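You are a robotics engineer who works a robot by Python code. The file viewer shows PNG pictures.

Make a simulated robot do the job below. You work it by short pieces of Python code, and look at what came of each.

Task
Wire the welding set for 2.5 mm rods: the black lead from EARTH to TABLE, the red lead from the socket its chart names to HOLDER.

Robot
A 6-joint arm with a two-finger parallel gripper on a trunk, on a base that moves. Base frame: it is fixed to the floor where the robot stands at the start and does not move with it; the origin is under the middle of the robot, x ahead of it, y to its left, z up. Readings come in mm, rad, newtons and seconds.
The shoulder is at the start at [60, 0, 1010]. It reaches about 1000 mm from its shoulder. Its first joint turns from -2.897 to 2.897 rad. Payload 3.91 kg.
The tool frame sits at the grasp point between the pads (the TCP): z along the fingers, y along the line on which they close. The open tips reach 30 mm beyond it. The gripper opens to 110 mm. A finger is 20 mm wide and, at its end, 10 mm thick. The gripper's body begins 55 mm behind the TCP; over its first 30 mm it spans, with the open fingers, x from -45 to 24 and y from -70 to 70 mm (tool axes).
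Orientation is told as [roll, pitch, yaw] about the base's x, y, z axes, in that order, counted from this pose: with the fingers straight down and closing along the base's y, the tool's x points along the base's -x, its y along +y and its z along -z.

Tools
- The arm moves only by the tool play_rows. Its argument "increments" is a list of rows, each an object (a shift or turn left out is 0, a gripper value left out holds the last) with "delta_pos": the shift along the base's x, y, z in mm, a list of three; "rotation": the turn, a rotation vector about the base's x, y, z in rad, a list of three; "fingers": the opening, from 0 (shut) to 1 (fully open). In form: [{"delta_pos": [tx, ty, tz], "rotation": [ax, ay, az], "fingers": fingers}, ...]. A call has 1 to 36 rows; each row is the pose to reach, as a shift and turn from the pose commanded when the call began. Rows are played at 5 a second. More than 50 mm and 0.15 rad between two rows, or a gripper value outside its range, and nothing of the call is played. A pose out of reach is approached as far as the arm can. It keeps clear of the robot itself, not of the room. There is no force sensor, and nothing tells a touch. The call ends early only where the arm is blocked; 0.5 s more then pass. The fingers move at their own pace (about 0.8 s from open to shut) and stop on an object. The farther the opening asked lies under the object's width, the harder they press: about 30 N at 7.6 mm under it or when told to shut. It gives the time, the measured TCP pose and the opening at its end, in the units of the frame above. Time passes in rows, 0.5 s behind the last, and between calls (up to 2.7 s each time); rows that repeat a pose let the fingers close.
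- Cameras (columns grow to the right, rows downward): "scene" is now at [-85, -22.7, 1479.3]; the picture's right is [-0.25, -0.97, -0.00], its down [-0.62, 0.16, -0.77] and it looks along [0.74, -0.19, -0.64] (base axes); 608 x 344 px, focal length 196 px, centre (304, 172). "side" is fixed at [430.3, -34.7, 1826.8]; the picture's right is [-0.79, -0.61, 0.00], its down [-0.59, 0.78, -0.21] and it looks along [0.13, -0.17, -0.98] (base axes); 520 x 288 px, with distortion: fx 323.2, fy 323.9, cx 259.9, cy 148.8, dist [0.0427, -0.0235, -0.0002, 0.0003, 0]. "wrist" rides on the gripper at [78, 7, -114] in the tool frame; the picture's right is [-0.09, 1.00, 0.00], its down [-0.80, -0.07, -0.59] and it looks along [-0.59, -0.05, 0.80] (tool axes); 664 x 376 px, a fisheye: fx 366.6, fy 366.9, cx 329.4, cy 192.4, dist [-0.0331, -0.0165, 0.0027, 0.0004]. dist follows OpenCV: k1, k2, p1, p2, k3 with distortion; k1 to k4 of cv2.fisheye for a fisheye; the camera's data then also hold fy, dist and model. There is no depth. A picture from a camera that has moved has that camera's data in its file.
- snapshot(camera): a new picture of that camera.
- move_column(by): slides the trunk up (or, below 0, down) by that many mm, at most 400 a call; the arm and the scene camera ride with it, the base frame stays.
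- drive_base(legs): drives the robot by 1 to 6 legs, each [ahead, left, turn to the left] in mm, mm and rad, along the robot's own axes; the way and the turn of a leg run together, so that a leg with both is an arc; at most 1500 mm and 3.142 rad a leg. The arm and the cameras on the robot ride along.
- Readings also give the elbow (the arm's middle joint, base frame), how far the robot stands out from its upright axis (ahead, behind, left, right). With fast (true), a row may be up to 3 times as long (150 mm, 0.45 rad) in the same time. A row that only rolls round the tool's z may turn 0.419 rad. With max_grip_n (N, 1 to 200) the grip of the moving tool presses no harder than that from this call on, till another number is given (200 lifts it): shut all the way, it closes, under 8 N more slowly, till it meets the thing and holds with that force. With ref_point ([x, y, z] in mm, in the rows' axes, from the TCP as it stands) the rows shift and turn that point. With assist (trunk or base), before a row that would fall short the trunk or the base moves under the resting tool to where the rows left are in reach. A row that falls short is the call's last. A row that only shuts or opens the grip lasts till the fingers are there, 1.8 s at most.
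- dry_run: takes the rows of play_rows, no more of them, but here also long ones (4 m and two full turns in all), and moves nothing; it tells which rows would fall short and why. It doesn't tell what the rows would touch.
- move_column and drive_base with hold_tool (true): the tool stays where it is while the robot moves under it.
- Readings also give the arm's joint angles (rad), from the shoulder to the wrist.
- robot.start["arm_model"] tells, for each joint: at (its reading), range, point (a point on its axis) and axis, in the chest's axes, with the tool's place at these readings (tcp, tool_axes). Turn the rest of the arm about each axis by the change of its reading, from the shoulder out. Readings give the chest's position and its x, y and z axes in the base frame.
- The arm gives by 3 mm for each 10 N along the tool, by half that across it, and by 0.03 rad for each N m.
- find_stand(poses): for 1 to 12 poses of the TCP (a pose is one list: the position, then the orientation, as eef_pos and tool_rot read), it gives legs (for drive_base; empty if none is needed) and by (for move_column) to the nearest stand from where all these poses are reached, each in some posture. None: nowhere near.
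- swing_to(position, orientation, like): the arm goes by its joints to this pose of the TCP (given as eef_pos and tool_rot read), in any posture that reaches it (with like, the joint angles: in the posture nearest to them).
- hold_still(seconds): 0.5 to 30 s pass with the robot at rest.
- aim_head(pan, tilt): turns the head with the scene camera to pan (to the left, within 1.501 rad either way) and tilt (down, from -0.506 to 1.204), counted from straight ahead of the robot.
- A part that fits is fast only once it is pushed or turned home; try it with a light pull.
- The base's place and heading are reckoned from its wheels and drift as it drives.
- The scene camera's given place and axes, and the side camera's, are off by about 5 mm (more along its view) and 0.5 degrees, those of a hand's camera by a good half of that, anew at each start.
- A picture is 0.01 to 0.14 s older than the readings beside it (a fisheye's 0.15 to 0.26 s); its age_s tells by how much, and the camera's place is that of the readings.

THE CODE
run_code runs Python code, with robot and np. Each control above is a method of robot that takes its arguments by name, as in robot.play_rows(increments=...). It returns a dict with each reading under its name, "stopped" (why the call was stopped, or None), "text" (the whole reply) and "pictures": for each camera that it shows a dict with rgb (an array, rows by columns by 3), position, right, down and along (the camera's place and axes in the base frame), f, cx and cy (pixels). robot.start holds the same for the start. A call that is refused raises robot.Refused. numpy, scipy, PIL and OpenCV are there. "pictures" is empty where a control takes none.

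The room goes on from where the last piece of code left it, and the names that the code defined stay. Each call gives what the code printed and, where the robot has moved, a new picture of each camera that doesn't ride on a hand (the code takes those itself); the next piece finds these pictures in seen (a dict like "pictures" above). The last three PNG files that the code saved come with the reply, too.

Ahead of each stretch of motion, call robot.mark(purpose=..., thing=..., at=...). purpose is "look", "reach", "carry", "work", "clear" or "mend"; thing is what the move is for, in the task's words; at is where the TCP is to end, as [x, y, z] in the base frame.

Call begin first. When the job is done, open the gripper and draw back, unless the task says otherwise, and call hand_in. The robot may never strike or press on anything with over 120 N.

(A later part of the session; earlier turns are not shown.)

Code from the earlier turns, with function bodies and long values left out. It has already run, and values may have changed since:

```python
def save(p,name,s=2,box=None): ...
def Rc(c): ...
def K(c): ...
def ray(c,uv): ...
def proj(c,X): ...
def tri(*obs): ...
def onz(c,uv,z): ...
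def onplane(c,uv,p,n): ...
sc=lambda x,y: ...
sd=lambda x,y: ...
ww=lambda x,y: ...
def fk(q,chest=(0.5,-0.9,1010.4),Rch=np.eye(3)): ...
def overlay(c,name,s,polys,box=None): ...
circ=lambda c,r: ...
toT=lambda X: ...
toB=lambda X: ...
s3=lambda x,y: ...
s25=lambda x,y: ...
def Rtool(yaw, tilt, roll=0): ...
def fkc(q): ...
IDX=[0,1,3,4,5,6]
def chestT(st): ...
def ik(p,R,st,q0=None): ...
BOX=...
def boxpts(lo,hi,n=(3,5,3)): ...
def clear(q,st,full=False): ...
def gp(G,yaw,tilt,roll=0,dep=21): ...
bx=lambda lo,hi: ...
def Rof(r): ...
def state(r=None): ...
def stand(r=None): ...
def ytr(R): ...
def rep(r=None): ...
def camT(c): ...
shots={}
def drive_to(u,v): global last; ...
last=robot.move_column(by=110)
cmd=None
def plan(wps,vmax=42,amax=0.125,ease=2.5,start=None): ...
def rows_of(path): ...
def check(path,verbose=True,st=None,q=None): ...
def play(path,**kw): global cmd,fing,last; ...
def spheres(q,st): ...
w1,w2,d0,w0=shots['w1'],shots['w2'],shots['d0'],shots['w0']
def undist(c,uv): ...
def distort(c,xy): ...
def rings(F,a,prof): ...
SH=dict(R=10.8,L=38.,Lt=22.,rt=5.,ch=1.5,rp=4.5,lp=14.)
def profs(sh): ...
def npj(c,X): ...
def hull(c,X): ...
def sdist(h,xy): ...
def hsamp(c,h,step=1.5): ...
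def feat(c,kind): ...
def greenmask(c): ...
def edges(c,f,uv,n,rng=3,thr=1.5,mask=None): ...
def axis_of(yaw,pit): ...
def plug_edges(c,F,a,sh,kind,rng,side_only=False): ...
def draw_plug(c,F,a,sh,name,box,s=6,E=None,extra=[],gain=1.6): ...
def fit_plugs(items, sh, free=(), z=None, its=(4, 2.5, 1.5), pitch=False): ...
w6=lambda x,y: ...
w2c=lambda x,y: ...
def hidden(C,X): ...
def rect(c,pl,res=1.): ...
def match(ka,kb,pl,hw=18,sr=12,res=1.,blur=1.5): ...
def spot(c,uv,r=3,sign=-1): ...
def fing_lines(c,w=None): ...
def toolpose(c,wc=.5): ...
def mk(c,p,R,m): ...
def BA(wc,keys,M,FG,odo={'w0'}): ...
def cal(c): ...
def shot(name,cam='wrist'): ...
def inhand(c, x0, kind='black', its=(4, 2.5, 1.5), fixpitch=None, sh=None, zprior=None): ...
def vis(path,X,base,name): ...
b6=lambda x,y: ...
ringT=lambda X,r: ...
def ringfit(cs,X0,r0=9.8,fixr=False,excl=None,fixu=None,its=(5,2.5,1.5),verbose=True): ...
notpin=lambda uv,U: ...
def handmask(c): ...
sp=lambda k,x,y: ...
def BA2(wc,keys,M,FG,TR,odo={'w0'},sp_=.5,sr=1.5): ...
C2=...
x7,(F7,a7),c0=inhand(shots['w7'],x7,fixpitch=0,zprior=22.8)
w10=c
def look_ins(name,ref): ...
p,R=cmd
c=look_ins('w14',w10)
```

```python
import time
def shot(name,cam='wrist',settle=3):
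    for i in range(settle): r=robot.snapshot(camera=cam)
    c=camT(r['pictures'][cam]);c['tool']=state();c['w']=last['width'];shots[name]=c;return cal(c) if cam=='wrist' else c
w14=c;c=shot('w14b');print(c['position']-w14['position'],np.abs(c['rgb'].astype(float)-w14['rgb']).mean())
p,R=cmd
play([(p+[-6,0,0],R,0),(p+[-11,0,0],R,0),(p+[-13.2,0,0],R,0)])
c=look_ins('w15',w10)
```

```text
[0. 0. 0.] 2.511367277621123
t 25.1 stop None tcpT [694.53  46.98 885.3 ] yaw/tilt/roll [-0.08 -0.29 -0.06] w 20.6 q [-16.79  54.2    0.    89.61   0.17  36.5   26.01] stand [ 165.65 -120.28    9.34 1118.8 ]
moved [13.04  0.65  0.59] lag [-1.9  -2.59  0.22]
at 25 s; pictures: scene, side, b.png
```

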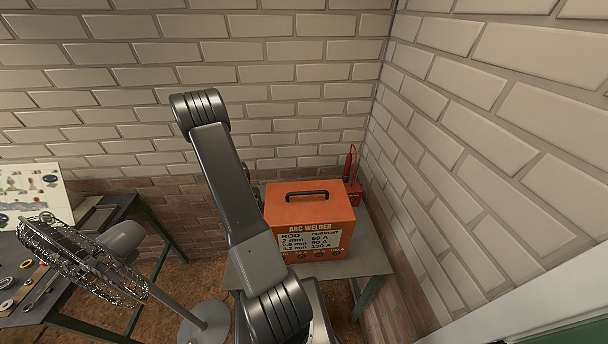

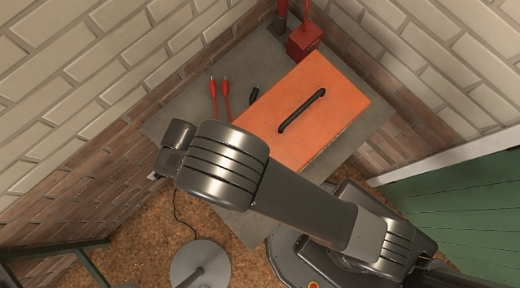

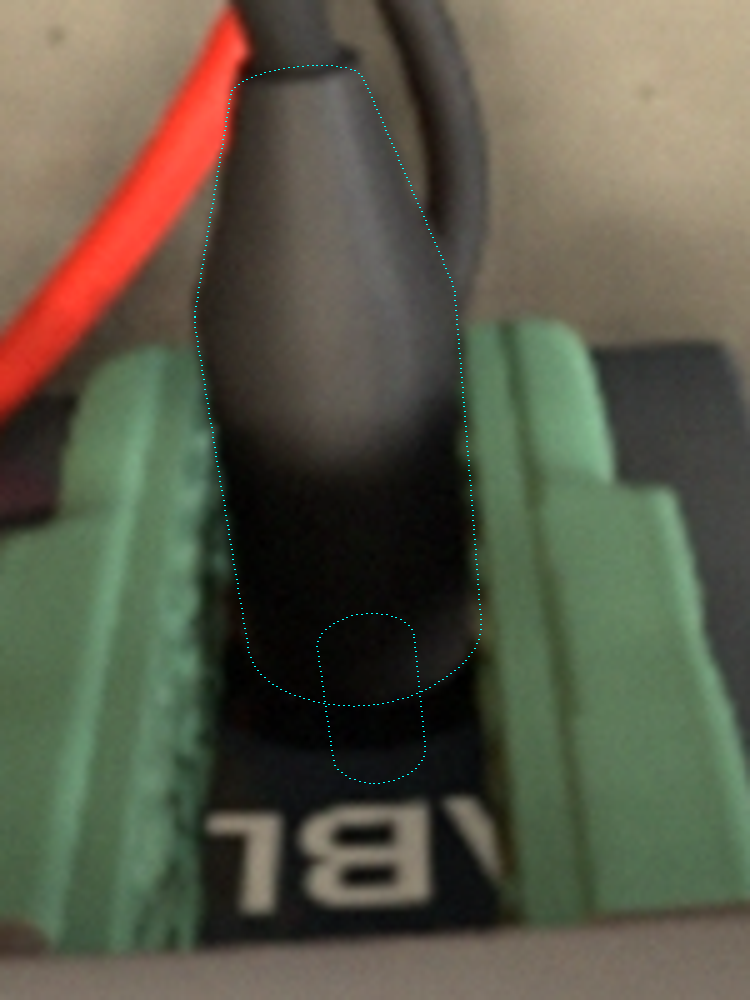

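```python
w15=c
save(np.clip(c['rgb']*1.5,0,255).astype(np.uint8),'a.png',2)
d=camT(seen['side']);save(d,'b.png',8,(190,50,310,170))
save(np.clip(c['rgb']*2.,0,255).astype(np.uint8),'c.png',6,(0,110,170,280))
```

```text
at 25 s; pictures: a.png, b.png, c.png
```

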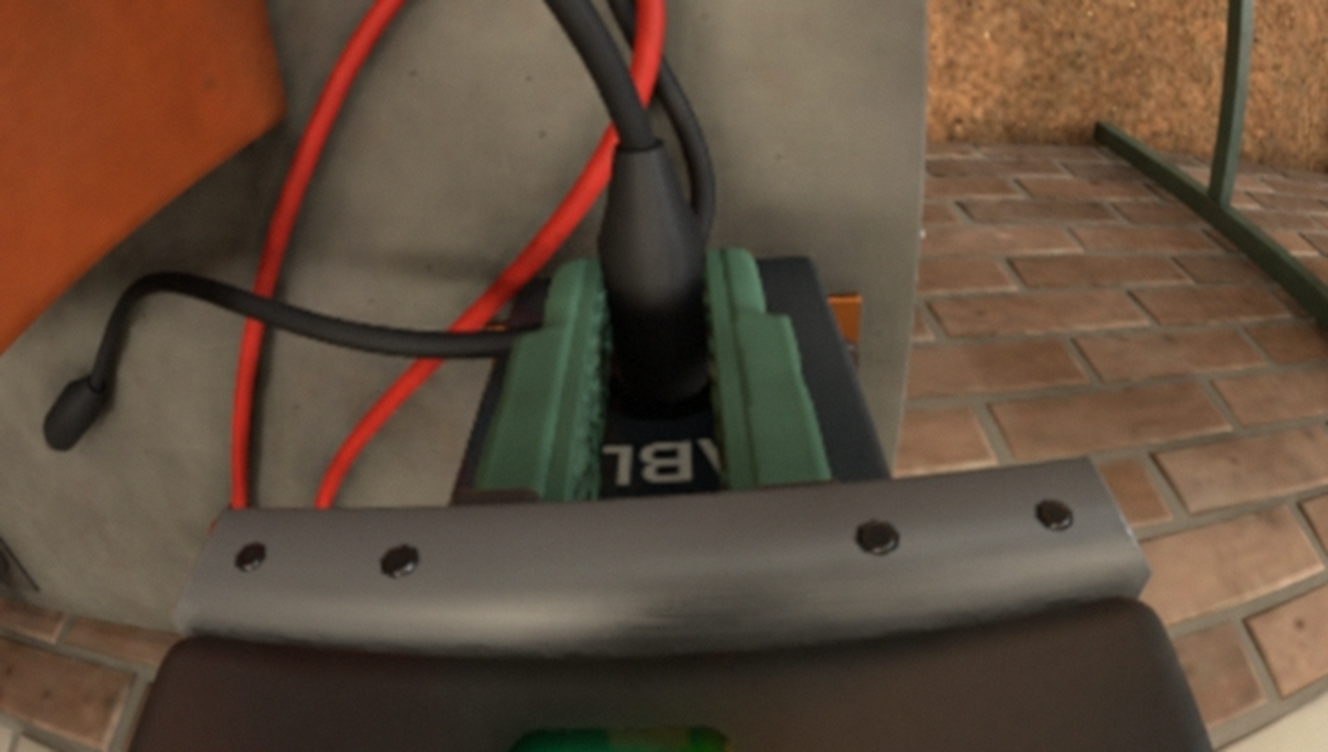

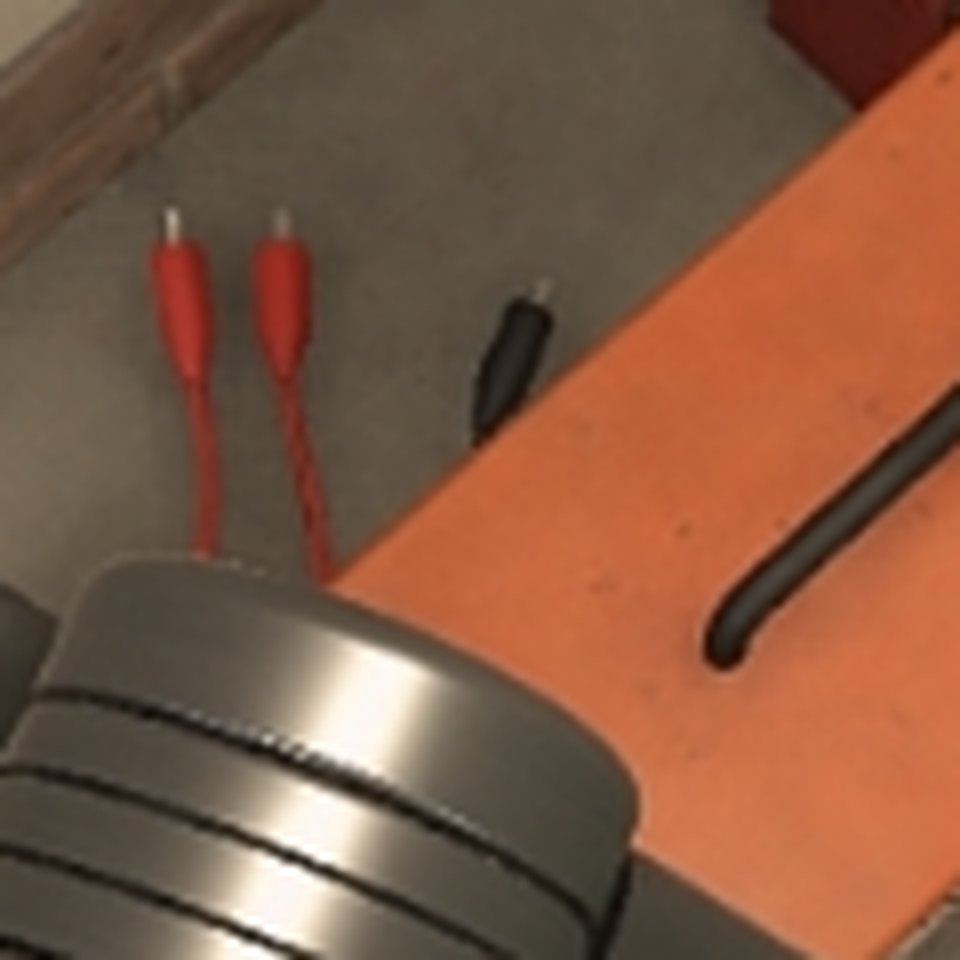

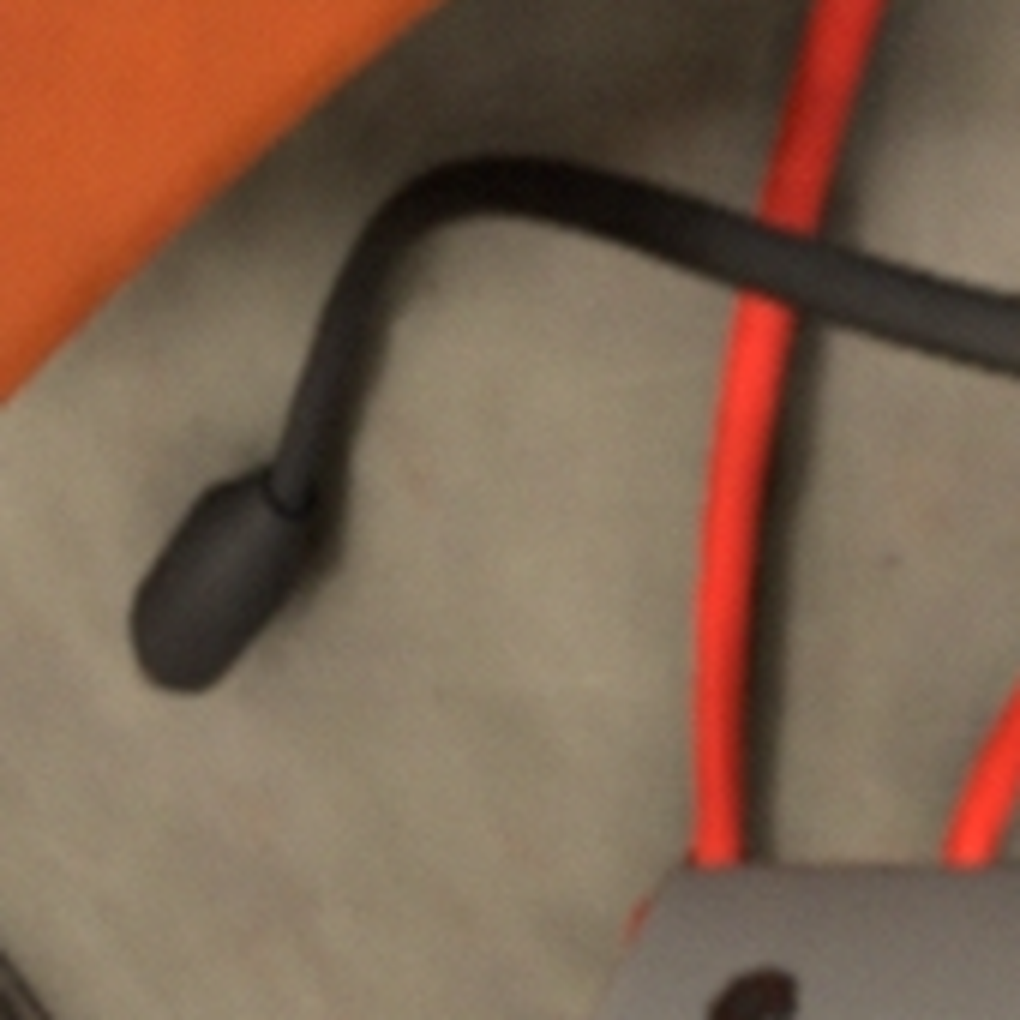

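```python
print(onz(w15,(135/6,620/6+110),812.4),onz(w15,(292/6,497/6+110),812.4))
s8=lambda x,y:(190+x/8-.5,50+y/8-.5)
# side camera offset from the plugs measured before
dd=np.array([731.45,-304.6,812.4])-onz(d0,sd(621,325),812.4);print(dd,np.array([770.9,-294.8,812.4])-onz(d0,sd(581,298),812.4))
print(onz(d,s8(535,306),812.4)+dd,onz(d,s8(482,440),812.4)+dd)
Qb,_=fit_plugs([(np.array([750,-250,812.4]),-62,'black',[w15])],SH,(),z=812.4,its=(6,4,2.5,1.5))
BOX['welder']=([451,-356,802],[652,-57,1072]);BOX['table']=([380,-530,770],[915,127,802]);BOX['bwall']=([935,-700,0],[1100,900,2500]);BOX['rwall']=([-500,-700,0],[1000,-548,2500])
Fb,ab=Qb[0];yb=np.degrees(np.arctan2(ab[1],ab[0]))
for t,r_,dy in [(15,5,0),(12,5,0),(10,5,0),(12,8,0),(15,8,0),(12,5,-15),(15,5,-25),(15,8,-25),(10,10,0)]:
    p,R=gp(Fb-ab*26,yb+dy,t,r_,23);q,e=ik(p,R,stand(),last['joint angles']);print(t,r_,dy,np.degrees(q).round(),clear(q,stand(),True)[:3])
```

```text
[ 751.54 -249.59  812.4 ] [ 732.51 -189.85  812.4 ]
[5.37 2.09 0.  ] [4.27 3.92 0.  ]
[ 755.24 -242.58  812.4 ] [ 727.11 -186.63  812.4 ]
rms 1.33 45 {}
[ 753.41 -246.72  812.4 ] [-54.8   0. ]
15 5 0 [ 10.  62.   0.  94. -39.  24.  90.] [(-29.0, 'fore2', 'welder'), (6.0, 'cam', 'welder'), (10.0, 'body', 'welder')]
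12 5 0 [ 10.  62.   0.  91. -29.  27.  79.] [(-20.0, 'fore2', 'welder'), (10.0, 'cam', 'welder'), (14.0, 'body', 'welder')]
10 5 0 [ 11.  62.   0.  89. -23.  29.  74.] [(-12.0, 'fore2', 'welder'), (13.0, 'cam', 'welder'), (17.0, 'body', 'welder')]
12 8 0 [ 10.  63.   0.  89. -29.  31.  79.] [(-15.0, 'fore2', 'welder'), (15.0, 'cam', 'welder'), (20.0, 'body', 'welder')]
15 8 0 [  9.  63.   0.  92. -38.  28.  88.] [(-27.0, 'fore2', 'welder'), (11.0, 'cam', 'welder'), (16.0, 'body', 'welder')]
12 5 -15 [ 10.  63.   0.  88. -25.  32.  90.] [(-8.0, 'fore2', 'welder'), (22.0, 'body', 'welder'), (38.0, 'cam', 'welder')]
15 5 -25 [  9.  64.   0.  87. -28.  35. 104.] [(-7.0, 'fore2', 'welder'), (27.0, 'body', 'welder'), (48.0, 'wrist', 'welder')]
15 8 -25 [  9.  64.   0.  85. -26.  39. 101.] [(2.0, 'fore2', 'welder'), (31.0, 'body', 'welder'), (54.0, 'fore1', 'handle')]
10 10 0 [  9.  63.   0.  87. -25.  35.  75.] [(-3.0, 'fore2', 'welder'), (22.0, 'cam', 'welder'), (25.0, 'body', 'welder')]
at 25 s; pictures: none, as the robot has not moved
```

```python
G=np.array([742.,-224,812.4])
for yaw in(-75,-88,-100):
  for du in (10,20,30):
    o=[]
    for t,r_ in [(12,0),(15,0),(15,3),(18,3)]:
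        p,R=gp(G+[du,0,0],yaw,t,r_,23);q,e=ik(p,R,stand(),last['joint angles']);o.append(clear(q,stand())[0])
    print(yaw,du,o,np.degrees(q).round())
for st in [(60,-120,9.4,1120),(120,0,9.4,1120),(220,-200,9.4,1120)]:
    p,R=gp(G+[25,0,0],-88,15,2,23);q,e=ik(p,R,st,last['joint angles']);print(st,clear(q,st,True)[:2])
# hand's far side, seen by the scene camera
def handlines(c):
    p,R=c;return [np.array([[x,y,z] for x,y in [(-45,-59),(24,-59),(24,59),(-45,59),(-45,-59)]])@R.T+p for z in(-55,-85)]
overlay(shots['s2'],'a.png',14,handlines(shots['w2']['tool']),(280,110,330,165))
```

```text
-75 10 [-8.0, -18.0, -8.0, -17.0] [  8.  64.   0.  89. -37.  31. 108.]
-75 20 [0.0, -10.0, 1.0, -7.0] [  8.  64.   0.  87. -36.  32. 107.]
-75 30 [8.0, -0.0, 6.0, -2.0] [  8.  65.   0.  85. -34.  34. 105.]
-88 10 [1.0, -5.0, 5.0, -1.0] [  8.  65.   0.  85. -31.  37. 115.]
-88 20 [9.0, 3.0, 11.0, 5.0] [  8.  65.   0.  83. -30.  39. 113.]
-88 30 [15.0, 9.0, 17.0, 12.0] [  8.  66.   0.  81. -29.  40. 112.]
-100 10 [10.0, 6.0, 14.0, 11.0] [  8.  66.   0.  81. -26.  43. 121.]
-100 20 [16.0, 12.0, 21.0, 18.0] [  8.  66.   0.  79. -25.  44. 120.]
-100 30 [22.0, 19.0, 27.0, 23.0] [  8.  67.   0.  77. -24.  45. 119.]
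(60, -120, 9.4, 1120) [(-12.0, 'fore2', 'welder'), (2.0, 'fore1', 'handle')]
(120, 0, 9.4, 1120) [(6.0, 'fore2', 'welder'), (44.0, 'fore1', 'handle')]
(220, -200, 9.4, 1120) [(14.0, 'fore2', 'welder'), (57.0, 'body', 'welder')]
at 25 s; pictures: a.png
```

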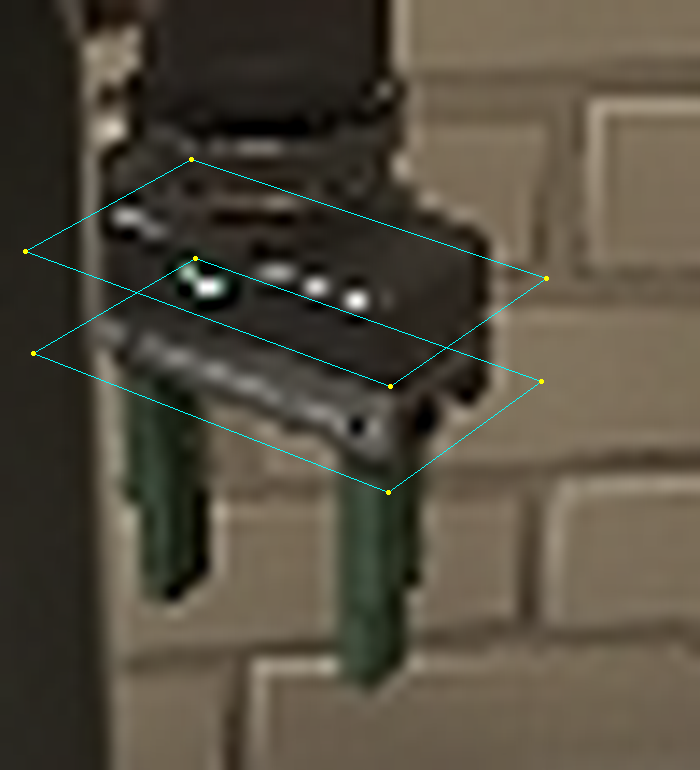

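```python
p,R=cmd
robot.mark(purpose='clear',thing='black lead',at=[float(x) for x in toB([700,40,960])])
p1=p+[2,0,0]
rel=[(p1,R,36/110)];fing=36/110
path=plan([([694,44,930],Rtool(-3,0,0),36/110),([715,15,975],Rtool(-28,0,0)),([750,-70,985],Rtool(-56,0,2)),([756,-180,945],Rtool(-67,2,3)),([750,-218,895],Rtool(-68,3,3))],vmax=38,start=(p1,R))
print(check(path))
```

```text
0 [694.54  44.32 892.67] [-0.26  0.   -0.  ] 36 [-16.  53.   0.  90.   0.  37.  26.] 0 (35.0, 'body', 'Tbox')
1 [694.06  44.2  915.12] [-1.47 -0.   -0.  ] 36 [-16.  51.   0.  90.   0.  39.  27.] 0 (44.0, 'body', 'welder')
2 [695.96  41.38 946.03] [-7.23 -0.   -0.  ] 36 [-16.  47.   0.  90.   0.  43.  33.] 0 (44.0, 'body', 'welder')
3 [701.72  34.05 960.37] [-14.28  -0.    -0.  ] 36 [-15.  46.   0.  89.   0.  45.  39.] 0 (42.0, 'body', 'welder')
4 [708.38  25.05 969.47] [-21.33  -0.    -0.  ] 36 [-14.  45.   0.  88.   0.  47.  44.] 0 (38.0, 'body', 'welder')
5 [715.39  14.35 975.23] [-28.39  -0.     0.  ] 36 [-12.  45.   0.  87.   0.  48.  50.] 0 (34.0, 'body', 'welder')
6 [723.82   0.21 978.93] [-35.44  -0.09   0.22] 36 [-10.  45.   0.  86.  -0.  49.  55.] 0 (29.0, 'body', 'welder')
7 [733.45 -17.85 981.85] [-42.47  -0.2    0.71] 36 [-8. 45.  0. 85. -0. 51. 60.] 0 (26.0, 'body', 'welder')
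8 [743.03 -40.63 984.03] [-49.49  -0.22   1.35] 36 [-6. 46.  0. 83. -0. 52. 65.] 0 (28.0, 'body', 'welder')
9 [750.28 -72.5  984.95] [-56.42   0.03   2.04] 36 [-2. 46.  0. 82. -1. 54. 69.] 0 (35.0, 'body', 'welder')
10 [ 753.26 -108.99  977.68] [-61.26   0.61   2.49] 36 [ 2. 47.  0. 82. -2. 53. 70.] 0 (38.0, 'body', 'welder')
11 [ 755.1  -143.97  964.56] [-64.68   1.27   2.79] 36 [ 5. 49.  0. 82. -3. 52. 71.] 0 (40.0, 'body', 'welder')
12 [ 755.99 -176.98  947.03] [-66.88   1.94   2.99] 36 [ 8. 51.  0. 82. -4. 50. 70.] 0 (41.0, 'body', 'welder')
13 [ 753.76 -202.96  920.59] [-67.75   2.55   3.04] 36 [11. 54.  0. 82. -5. 46. 70.] 0 (39.0, 'body', 'welder')
14 [ 751.01 -214.55  901.56] [-67.98   2.89   3.02] 36 [12. 56.  0. 82. -6. 44. 69.] 0 (36.0, 'body', 'welder')
15 [ 750. -218.  895.] [-68.   3.   3.] 36 [12. 56.  0. 82. -6. 43. 69.] 0 (35.0, 'body', 'welder')
(26.0, 'body', 'welder')
at 25 s; pictures: none, as the robot has not moved
```

```python
play(rel+path[:3])
robot.mark(purpose='reach',thing='black lead',at=[float(x) for x in toB([745,-226,836])])
c=shot('w16');save(np.clip(c['rgb']*1.5,0,255).astype(np.uint8),'a.png',2)
path=plan([([718,12,975],Rtool(-30,0,0)),([750,-70,985],Rtool(-56,0,2)),([756,-180,945],Rtool(-67,2,3)),([750,-218,895],Rtool(-68,3,3))],vmax=38)
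print(check(path,False))
play(path)
c=shot('w17');save(np.clip(c['rgb']*1.5,0,255).astype(np.uint8),'b.png',2)
d=shot('d17','side');save(d,'c.png',10,(160,100,260,200))
```

```text
t 26.4 stop None tcpT [696.12  42.99 946.2 ] yaw/tilt/roll [-7.52 -0.29  0.06] w 35.6 q [-16.21  47.33   0.    89.21   0.17  43.72  32.77] stand [ 166.24 -120.79    9.38 1120.1 ]
(27.0, 'body', 'welder')
t 30.3 stop None tcpT [ 747.51 -215.47  895.7 ] yaw/tilt/roll [-67.88   2.87   2.75] w 35.6 q [12.2  55.98  0.   82.79 -5.5  42.63 69.21] stand [ 165.92 -121.25    9.37 1119.2 ]
at 30 s; pictures: scene, side, a.png, b.png, c.png
```

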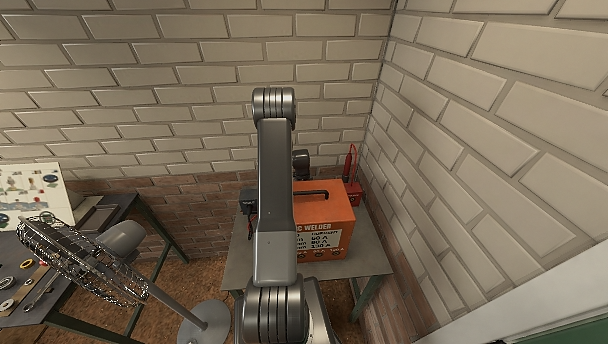

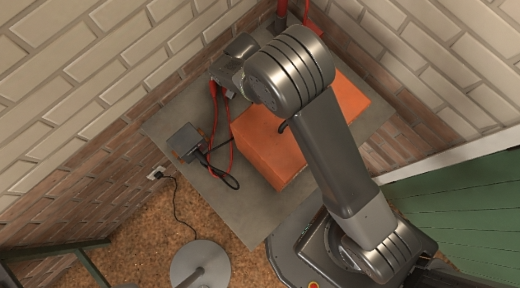

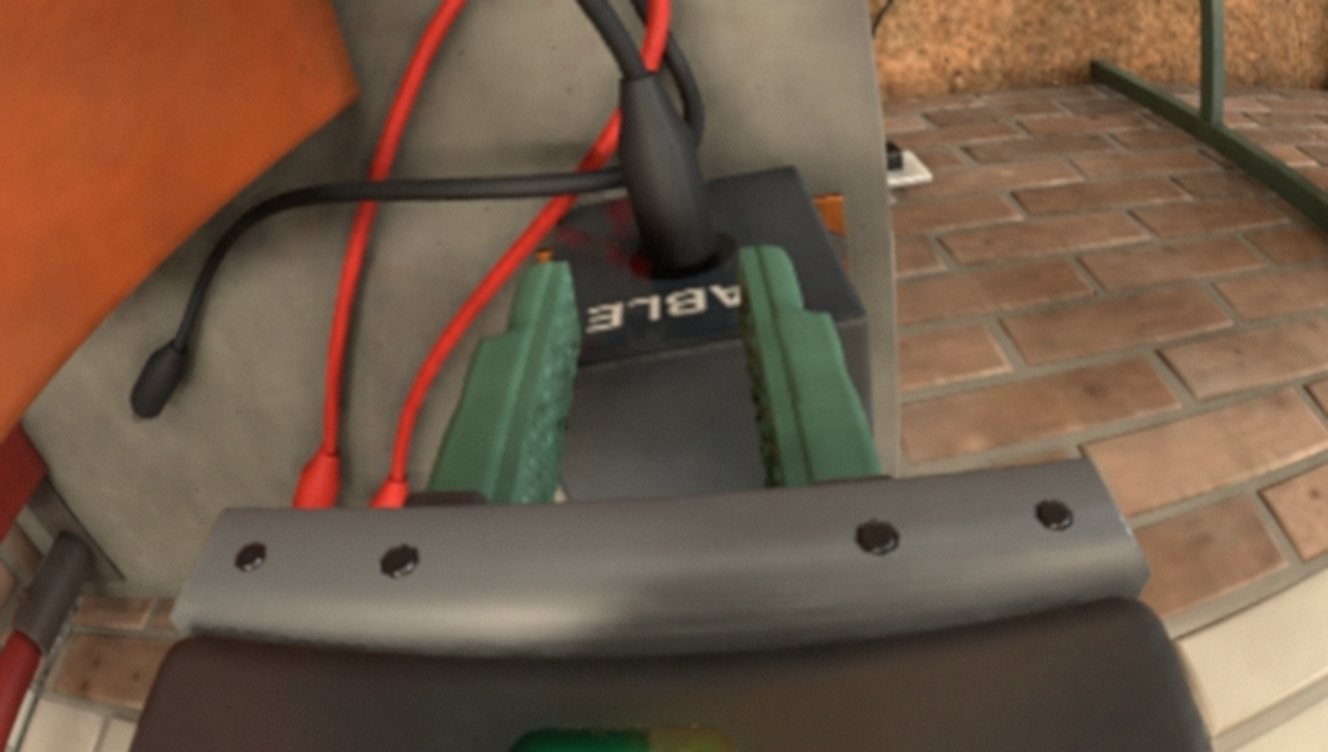

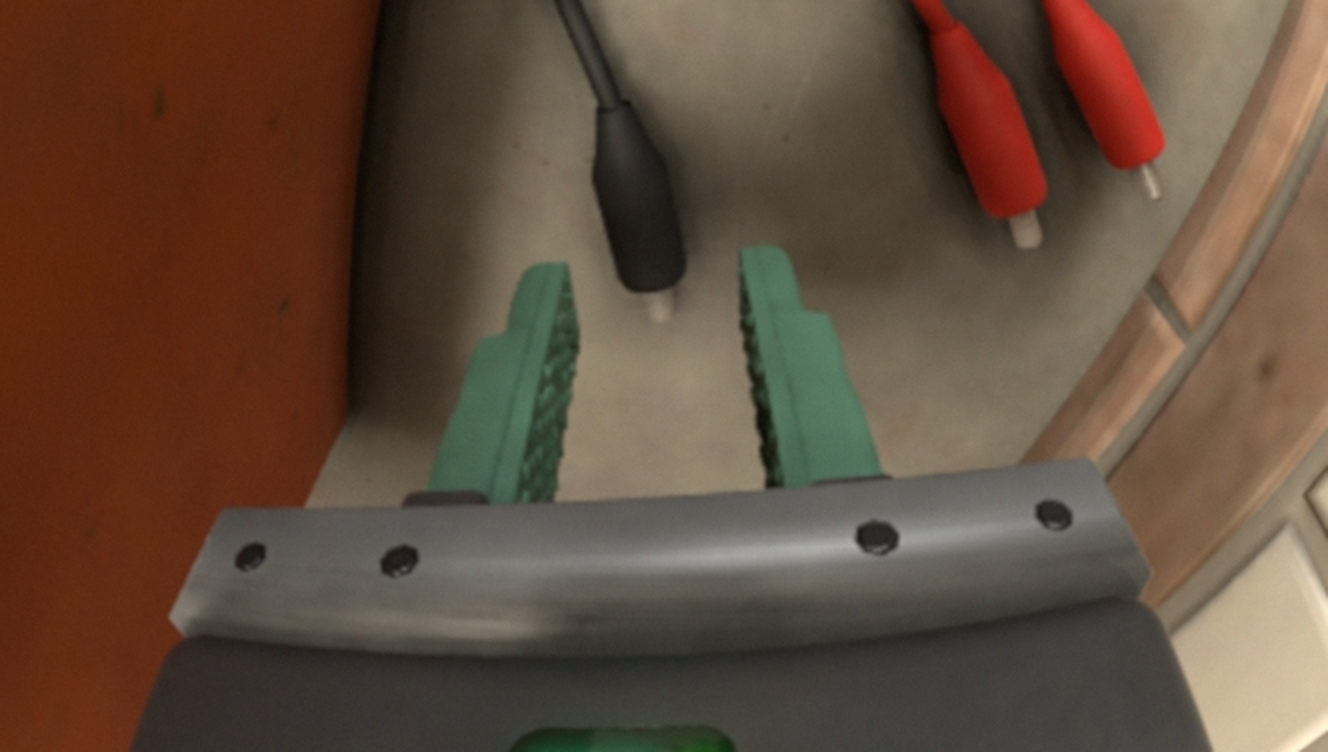

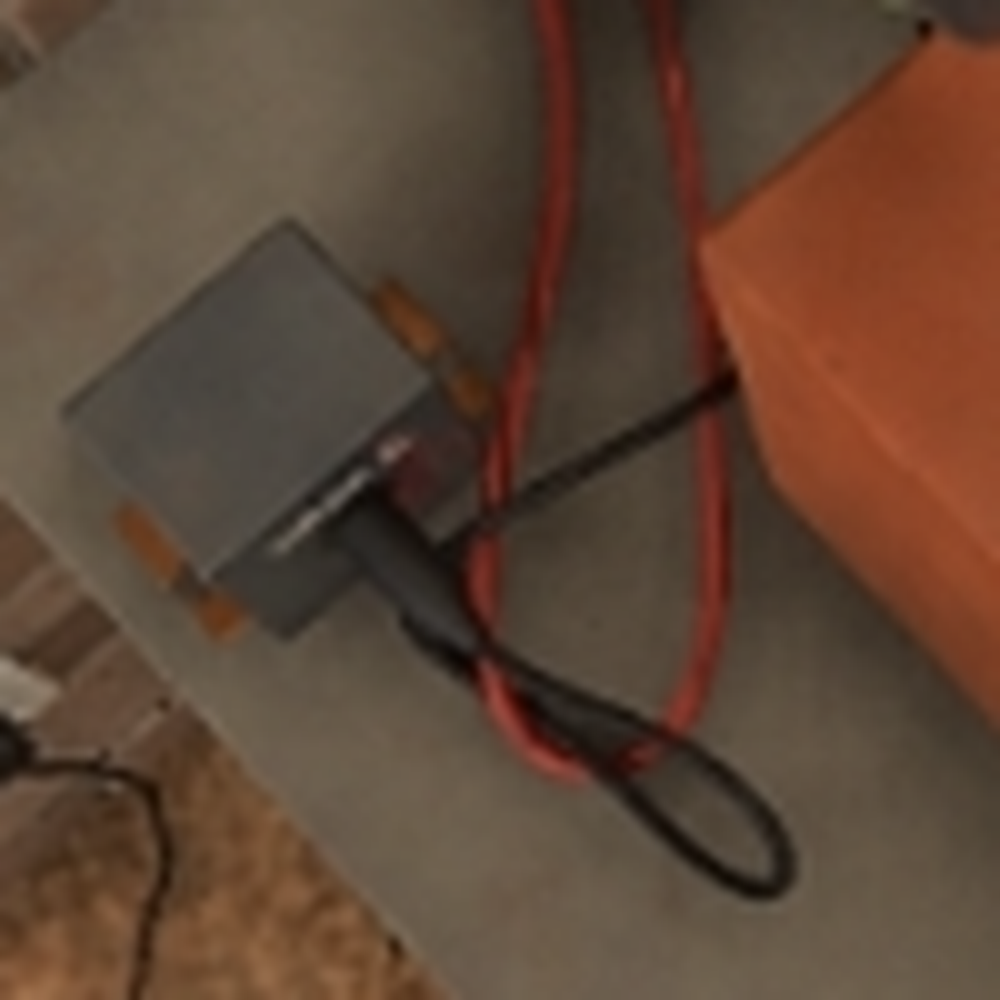

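```python
w17=c;w16=cal(shots['w16'])
Qb,_=fit_plugs([(np.array([753,-246,812.4]),-60,'black',[w17])],SH,(),z=812.4,its=(8,5,2.5,1.5))
_=fit_plugs([(Qb[0][0],-60,'black',[w17,w16,w15])],SH,(),its=(4,2.5,1.5))
Qr,_=fit_plugs([(np.array([842,-184,812.4]),-44,'red',[w17]),(np.array([875,-150,812.4]),-40,'red',[w17])],SH,(),z=812.4,its=(10,6,2.5,1.5))
draw_plug(w17,*Qb[0],SH,'a.png',(270,30,380,170),6,plug_edges(w17,*Qb[0],SH,'black',2))
print('welder back',onz(w17,ww(349,410),808),onz(w17,ww(375,10),808))
Fb,ab=Qb[0];G0=Fb-ab*24
for du,yaw,t,r_ in [(0,-66,0,3),(0,-66,3,3),(15,-74,8,2),(30,-82,14,1),(45,-90,20,0),(50,-92,20,0),(55,-92,20,0),(55,-92,22,0)]:
    p,R=gp(G0+[du,0,0],yaw,t,r_,22);q,e=ik(p,R,stand(),last['joint angles']);print(du,yaw,t,G0+[du,0,0],np.degrees(q).round(),clear(q,stand(),True)[:3])
```

```text
rms 0.37 148 {}
[ 752.73 -246.19  812.4 ] [-61.67   0.  ]
rms 0.59 201 {}
[ 752.67 -246.08  812.61] [-61.72   0.  ]
rms 1.19 297 {}
[ 847.79 -181.21  812.4 ] [-41.21   0.  ]
[ 879.82 -146.76  812.4 ] [-30.49   0.  ]
welder back [ 654.63 -343.87  808.  ] [ 651.7  -185.86  808.  ]
0 -66 0 [ 741.34 -225.07  812.4 ] [14. 63.  0. 81. -2. 39. 63.] [(25.0, 'fore2', 'welder'), (28.0, 'body', 'welder'), (43.0, 'cam', 'welder')]
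0 -66 3 [ 741.34 -225.07  812.4 ] [13. 63.  0. 83. -7. 36. 68.] [(16.0, 'fore2', 'welder'), (26.0, 'body', 'welder'), (39.0, 'cam', 'welder')]
15 -74 8 [ 756.34 -225.07  812.4 ] [ 11.  63.   0.  83. -15.  34.  84.] [(13.0, 'fore2', 'welder'), (39.0, 'body', 'welder'), (58.0, 'fore1', 'handle')]
30 -82 14 [ 771.34 -225.07  812.4 ] [  9.  65.   0.  83. -25.  34. 103.] [(8.0, 'fore2', 'welder'), (54.0, 'body', 'welder'), (55.0, 'fore1', 'handle')]
45 -90 20 [ 786.34 -225.07  812.4 ] [  8.  67.   0.  80. -33.  39. 119.] [(11.0, 'fore2', 'welder'), (54.0, 'fore1', 'handle'), (65.0, 'fore1', 'welder')]
50 -92 20 [ 791.34 -225.07  812.4 ] [  7.  67.   0.  78. -32.  40. 120.] [(16.0, 'fore2', 'welder'), (56.0, 'fore1', 'handle'), (62.0, 'fore1', 'welder')]
55 -92 20 [ 796.34 -225.07  812.4 ] [  7.  68.   0.  77. -31.  41. 119.] [(18.0, 'fore2', 'welder'), (57.0, 'fore1', 'handle'), (60.0, 'fore1', 'welder')]
55 -92 22 [ 796.34 -225.07  812.4 ] [  7.  68.   0.  78. -34.  42. 122.] [(15.0, 'fore2', 'welder'), (56.0, 'fore1', 'handle'), (58.0, 'fore1', 'welder')]
at 30 s; pictures: a.png
```

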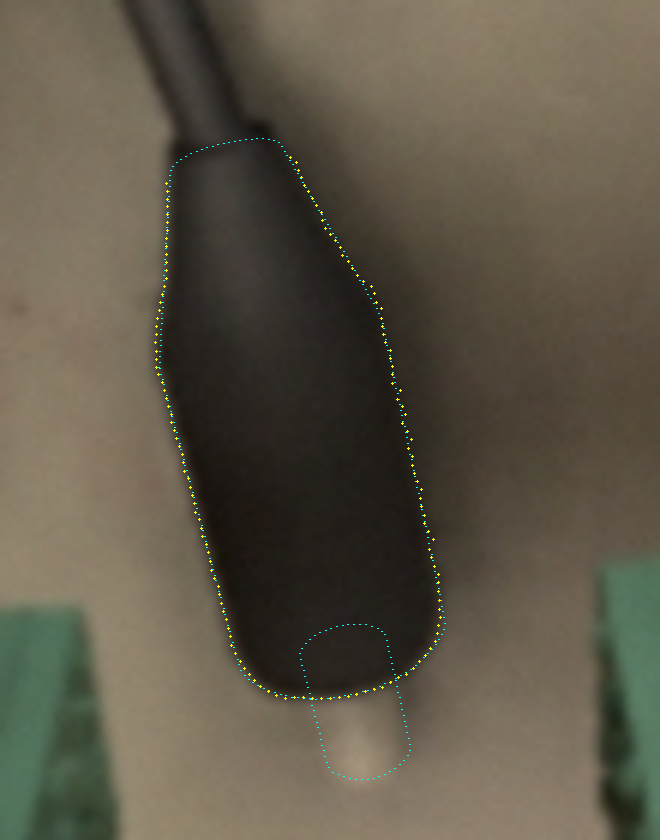

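```python
off=cmd[0]-w17['tool'][0];print(off)
def W_(G,yaw,t,r_,dep,w): 
    p,R=gp(G,yaw,t,r_,dep);return (p+off,R,w/110)
wp=[W_(G0+[0,0,26],-65,2,2.5,25,33),W_(G0,-64,2,2,25.5,28),W_(G0+[17,7,0],-73,7,1.5,24.5,25),W_(G0+[34,10.5,0],-83,14,0.5,24,25),W_(G0+[49,11,0],-91,20,0,23.7,25)]
path=plan(wp,vmax=17,amax=.09,ease=2)
print(check(path))
```

```text
[ 1.83 -1.96 -0.7 ]
0 [ 748.88 -219.42  891.26] [-67.54   2.83   2.93] 36 [13. 57.  0. 83. -6. 42. 68.] 0 (33.0, 'body', 'welder')
1 [ 745.91 -223.19  879.76] [-66.3    2.38   2.72] 35 [13. 58.  0. 83. -5. 41. 66.] 0 (30.0, 'body', 'welder')
2 [ 743.81 -225.76  863.53] [-65.05   2.01   2.51] 33 [14. 60.  0. 83. -5. 39. 64.] 0 (28.0, 'body', 'welder')
3 [ 743.64 -225.82  846.91] [-64.32   1.93   2.3 ] 30 [14. 61.  0. 83. -5. 37. 64.] 0 (24.0, 'fore2', 'welder')
4 [ 746.93 -223.89  836.58] [-65.82   3.02   1.82] 27 [13. 63.  0. 83. -6. 35. 67.] 0 (19.0, 'fore2', 'welder')
5 [ 755.13 -219.35  836.22] [-70.32   5.45   1.66] 25 [ 12.  63.   0.  83. -10.  34.  76.] 0 (18.0, 'fore2', 'welder')
6 [ 762.77 -215.73  835.83] [-74.68   8.08   1.36] 25 [ 11.  64.   0.  82. -15.  34.  85.] 0 (17.0, 'fore2', 'welder')
7 [ 769.56 -212.95  835.42] [-78.83  10.98   0.89] 25 [ 10.  64.   0.  82. -20.  34.  95.] 0 (13.0, 'fore2', 'welder')
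8 [ 776.53 -210.77  834.99] [-82.93  13.95   0.5 ] 25 [  8.  65.   0.  82. -25.  35. 105.] 0 (11.0, 'fore2', 'welder')
9 [ 784.22 -209.11  834.5 ] [-87.    16.94   0.24] 25 [  7.  66.   0.  81. -29.  37. 113.] 0 (13.0, 'fore2', 'welder')
10 [ 790.25 -208.16  834.11] [-90.    19.23   0.05] 25 [  7.  67.   0.  79. -31.  39. 118.] 0 (15.0, 'fore2', 'welder')
11 [ 792.31 -207.92  833.97] [-91.  20.  -0.] 25 [  6.  67.   0.  79. -32.  40. 120.] 0 (16.0, 'fore2', 'welder')
(11.0, 'fore2', 'welder')
at 30 s; pictures: none, as the robot has not moved
```

```python
play(path)
c=shot('w18');save(np.clip(c['rgb']*1.5,0,255).astype(np.uint8),'a.png',2)
Gx=G0+[49,11,0];a_=axis_of(-91,0)
Q18,_=fit_plugs([(Gx+a_*24,-91,'black',[c])],SH,(),z=812.5,its=(10,6,3,1.5))
p,R=c['tool'];print('F tool',R.T@(Q18[0][0]-p),'a',R.T@Q18[0][1],'g',(Q18[0][0]-(p+R[:,2]*(812.5-p[2])/R[2,2]))@Q18[0][1],'dep',(812.5-p[2])/R[2,2])
draw_plug(c,*Q18[0],SH,'b.png',(260,60,400,240),6,plug_edges(c,*Q18[0],SH,'black',2),gain=2)
```

```text
t 33.3 stop None tcpT [ 790.78 -205.05  834.  ] yaw/tilt/roll [-91.18  19.82   0.16] w 25.4 q [  6.19  66.69   0.    78.9  -31.28  40.51 119.52] stand [ 166.2  -121.11    9.37 1119.1 ]
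rms 0.63 84 {}
[ 794.24 -235.85  812.5 ] [-81.37   0.  ]
F tool [-21.7    4.61  30.48] a [-0.93  0.17  0.33] g 23.508314489181824 dep 22.68769578584342
at 33 s; pictures: scene, side, a.png, b.png
```

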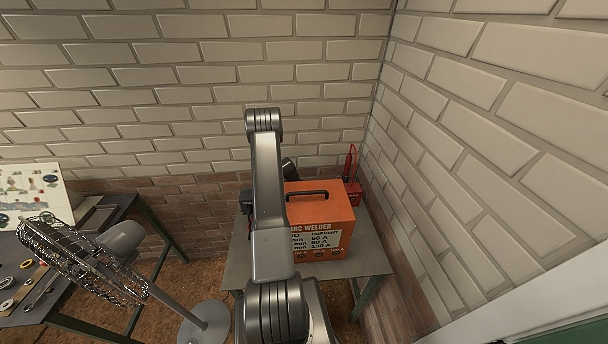

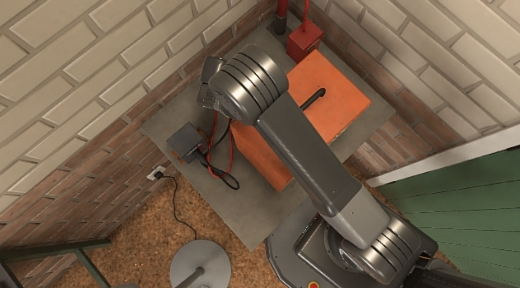

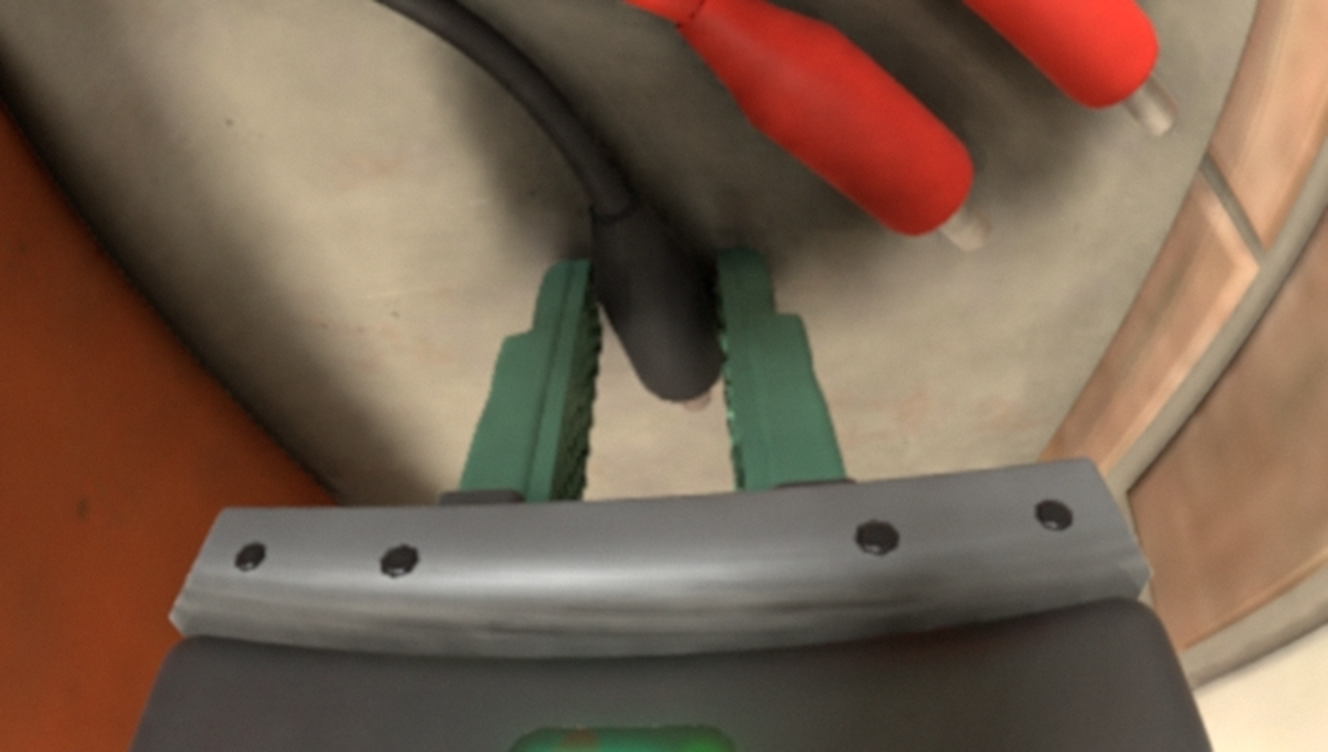

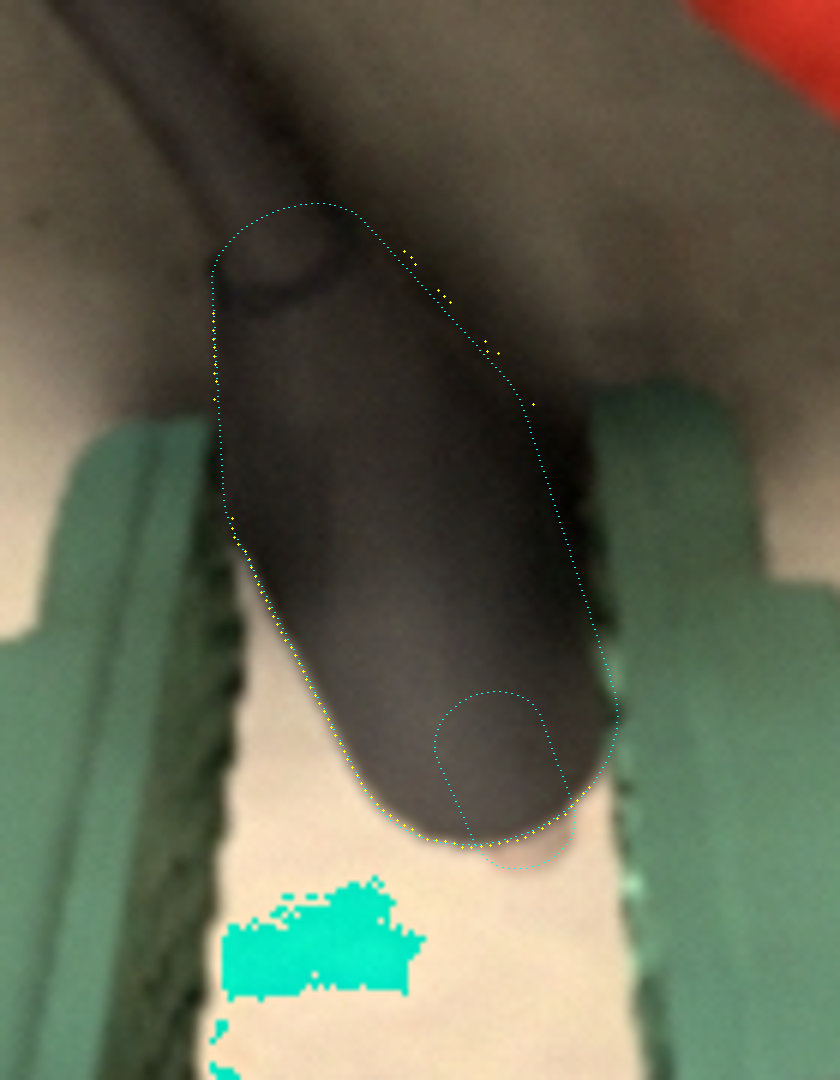

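```python
p,R=cmd
play([(p,R,0.)])
c=shot('w19')
x19,(F19,a19),c0=inhand(shots['w19'],[-22.1,0.7,30.7,1,19.8],fixpitch=19.8,zprior=30.7,its=(8,5,2.5,1.5))
draw_plug(c0,F19,a19,SH,'b.png',(260,60,400,240),6,plug_edges(c0,F19,a19,SH,'black',2),gain=1.7)
print(c['tool'][0],c['tool'][0]+c['tool'][1]@F19)
```

```text
t 34.4 stop None tcpT [ 790.52 -205.29  834.4 ] yaw/tilt/roll [-90.91  19.65   0.05] w 20.7 q [  6.19  66.52   0.    79.13 -31.51  40.22 119.52] stand [ 166.18 -121.01    9.38 1119.2 ]
inhand [-23.08   1.11  30.7    0.44  19.8 ] rms 0.63 85
[ 790.26 -205.41  834.8 ] [ 790.85 -237.5   813.66]
at 34 s; pictures: scene, side, b.png
```

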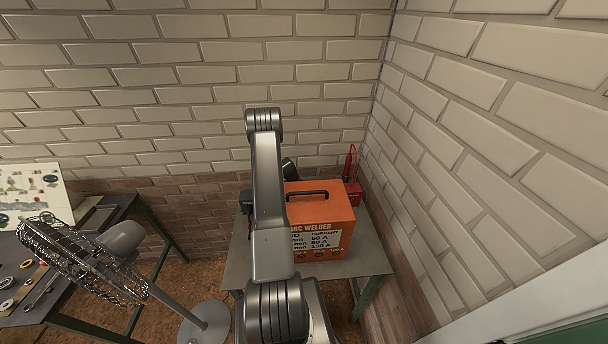

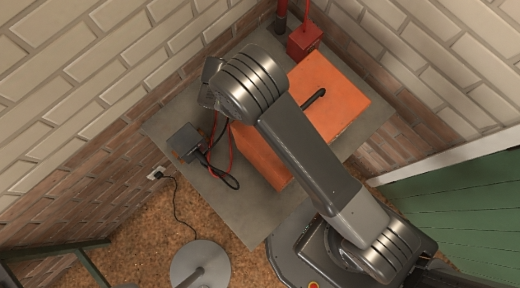

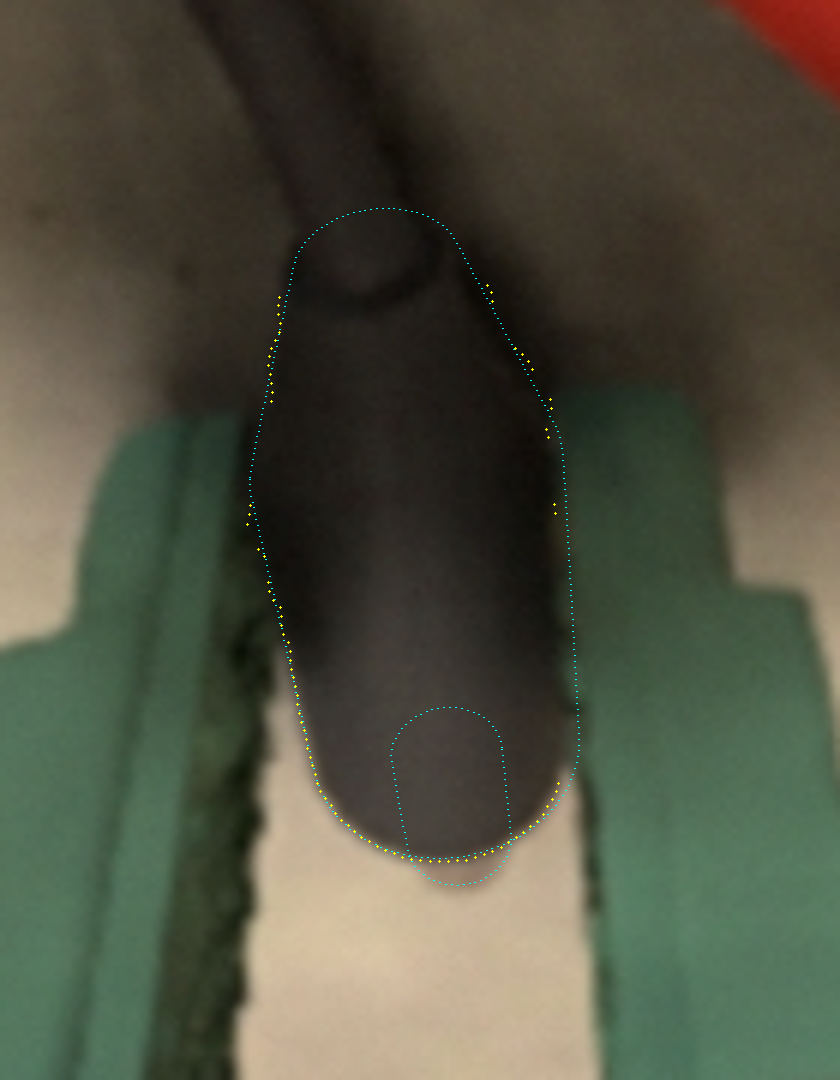

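```python
print('fan cage',tri((C2['w0'],ww(1185,165)),(shots['s2'],(150,293))),tri((C2['w1'],ww(1230,25)),(shots['s2'],(150,293))))
print('fan motor',tri((C2['w0'],ww(1245,445)),(shots['s2'],(140,226))),tri((C2['w1'],ww(1310,255)),(shots['s2'],(140,226))))
save(shots['s2'],'a.png',4,(0,170,260,344))
SE=np.array([451.,-101,862])
def gpose(G,yaw,t,r_):
    R=Rtool(yaw,t,r_);return (np.array(G,float)-R[:,2]*22.5,R)
for st in [(0,-121,9.4,1120),(30,-121,9.4,1120),(-20,-121,9.4,1120)]:
  for roll in(15,25,35):
    o=[]
    for du in(-70,-24):
        p,R=gpose(SE+[du,0,0],0,19.8,roll);q,e=ik(p,R,st,[0,.9,0,2.1,-1.5,.5,1.9]);o+=[np.degrees(q).round()[IDX],round(e),clear(q,st)]
    print(st,roll,*o)
```

```text
fan cage (array([342.24, 281.34, 924.99]), array([8.49, 8.49])) (array([360.23, 306.94, 889.83]), array([5.19, 5.19]))
fan motor (array([ 489.12,  311.55, 1079.  ]), array([3.86, 3.86])) (array([ 535.32,  368.38, 1029.03]), array([11.33, 11.33]))
(0, -121, 9.4, 1120) 15 [   7.   52.  135. -150.   31.  150.] 0 (54.0, 'body', 'welder') [   7.   51.  129. -142.   25.  142.] 0 (8.0, 'body', 'welder')
(0, -121, 9.4, 1120) 25 [  -4.   54.  135. -129.   37.  140.] 0 (54.0, 'body', 'welder') [  -3.   54.  129. -121.   33.  130.] 0 (8.0, 'body', 'welder')
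(0, -121, 9.4, 1120) 35 [ -14.   58.  134. -111.   42.  132.] 0 (54.0, 'body', 'welder') [ -12.   57.  127. -106.   41.  122.] 0 (8.0, 'body', 'welder')
(30, -121, 9.4, 1120) 15 [   8.   54.  139. -154.   35.  155.] 0 (54.0, 'body', 'welder') [   7.   52.  133. -147.   28.  147.] 0 (8.0, 'body', 'welder')
(30, -121, 9.4, 1120) 25 [  -5.   56.  139. -133.   40.  147.] 0 (54.0, 'body', 'welder') [  -4.   54.  133. -126.   35.  137.] 0 (8.0, 'body', 'welder')
(30, -121, 9.4, 1120) 35 [ -16.   59.  137. -114.   44.  139.] 0 (54.0, 'body', 'welder') [ -13.   57.  131. -109.   42.  129.] 0 (8.0, 'body', 'welder')
(-20, -121, 9.4, 1120) 15 [   7.   51.  132. -147.   28.  147.] 0 (54.0, 'body', 'welder') [   6.   51.  126. -137.   23.  138.] 0 (8.0, 'body', 'welder')
(-20, -121, 9.4, 1120) 25 [  -4.   54.  133. -126.   35.  136.] 0 (54.0, 'body', 'welder') [  -3.   54.  126. -118.   31.  126.] 0 (8.0, 'body', 'welder')
(-20, -121, 9.4, 1120) 35 [ -13.   57.  131. -109.   42.  128.] 0 (54.0, 'body', 'welder') [ -11.   57.  125. -103.   40.  118.] 0 (8.0, 'body', 'welder')
at 34 s; pictures: a.png
```

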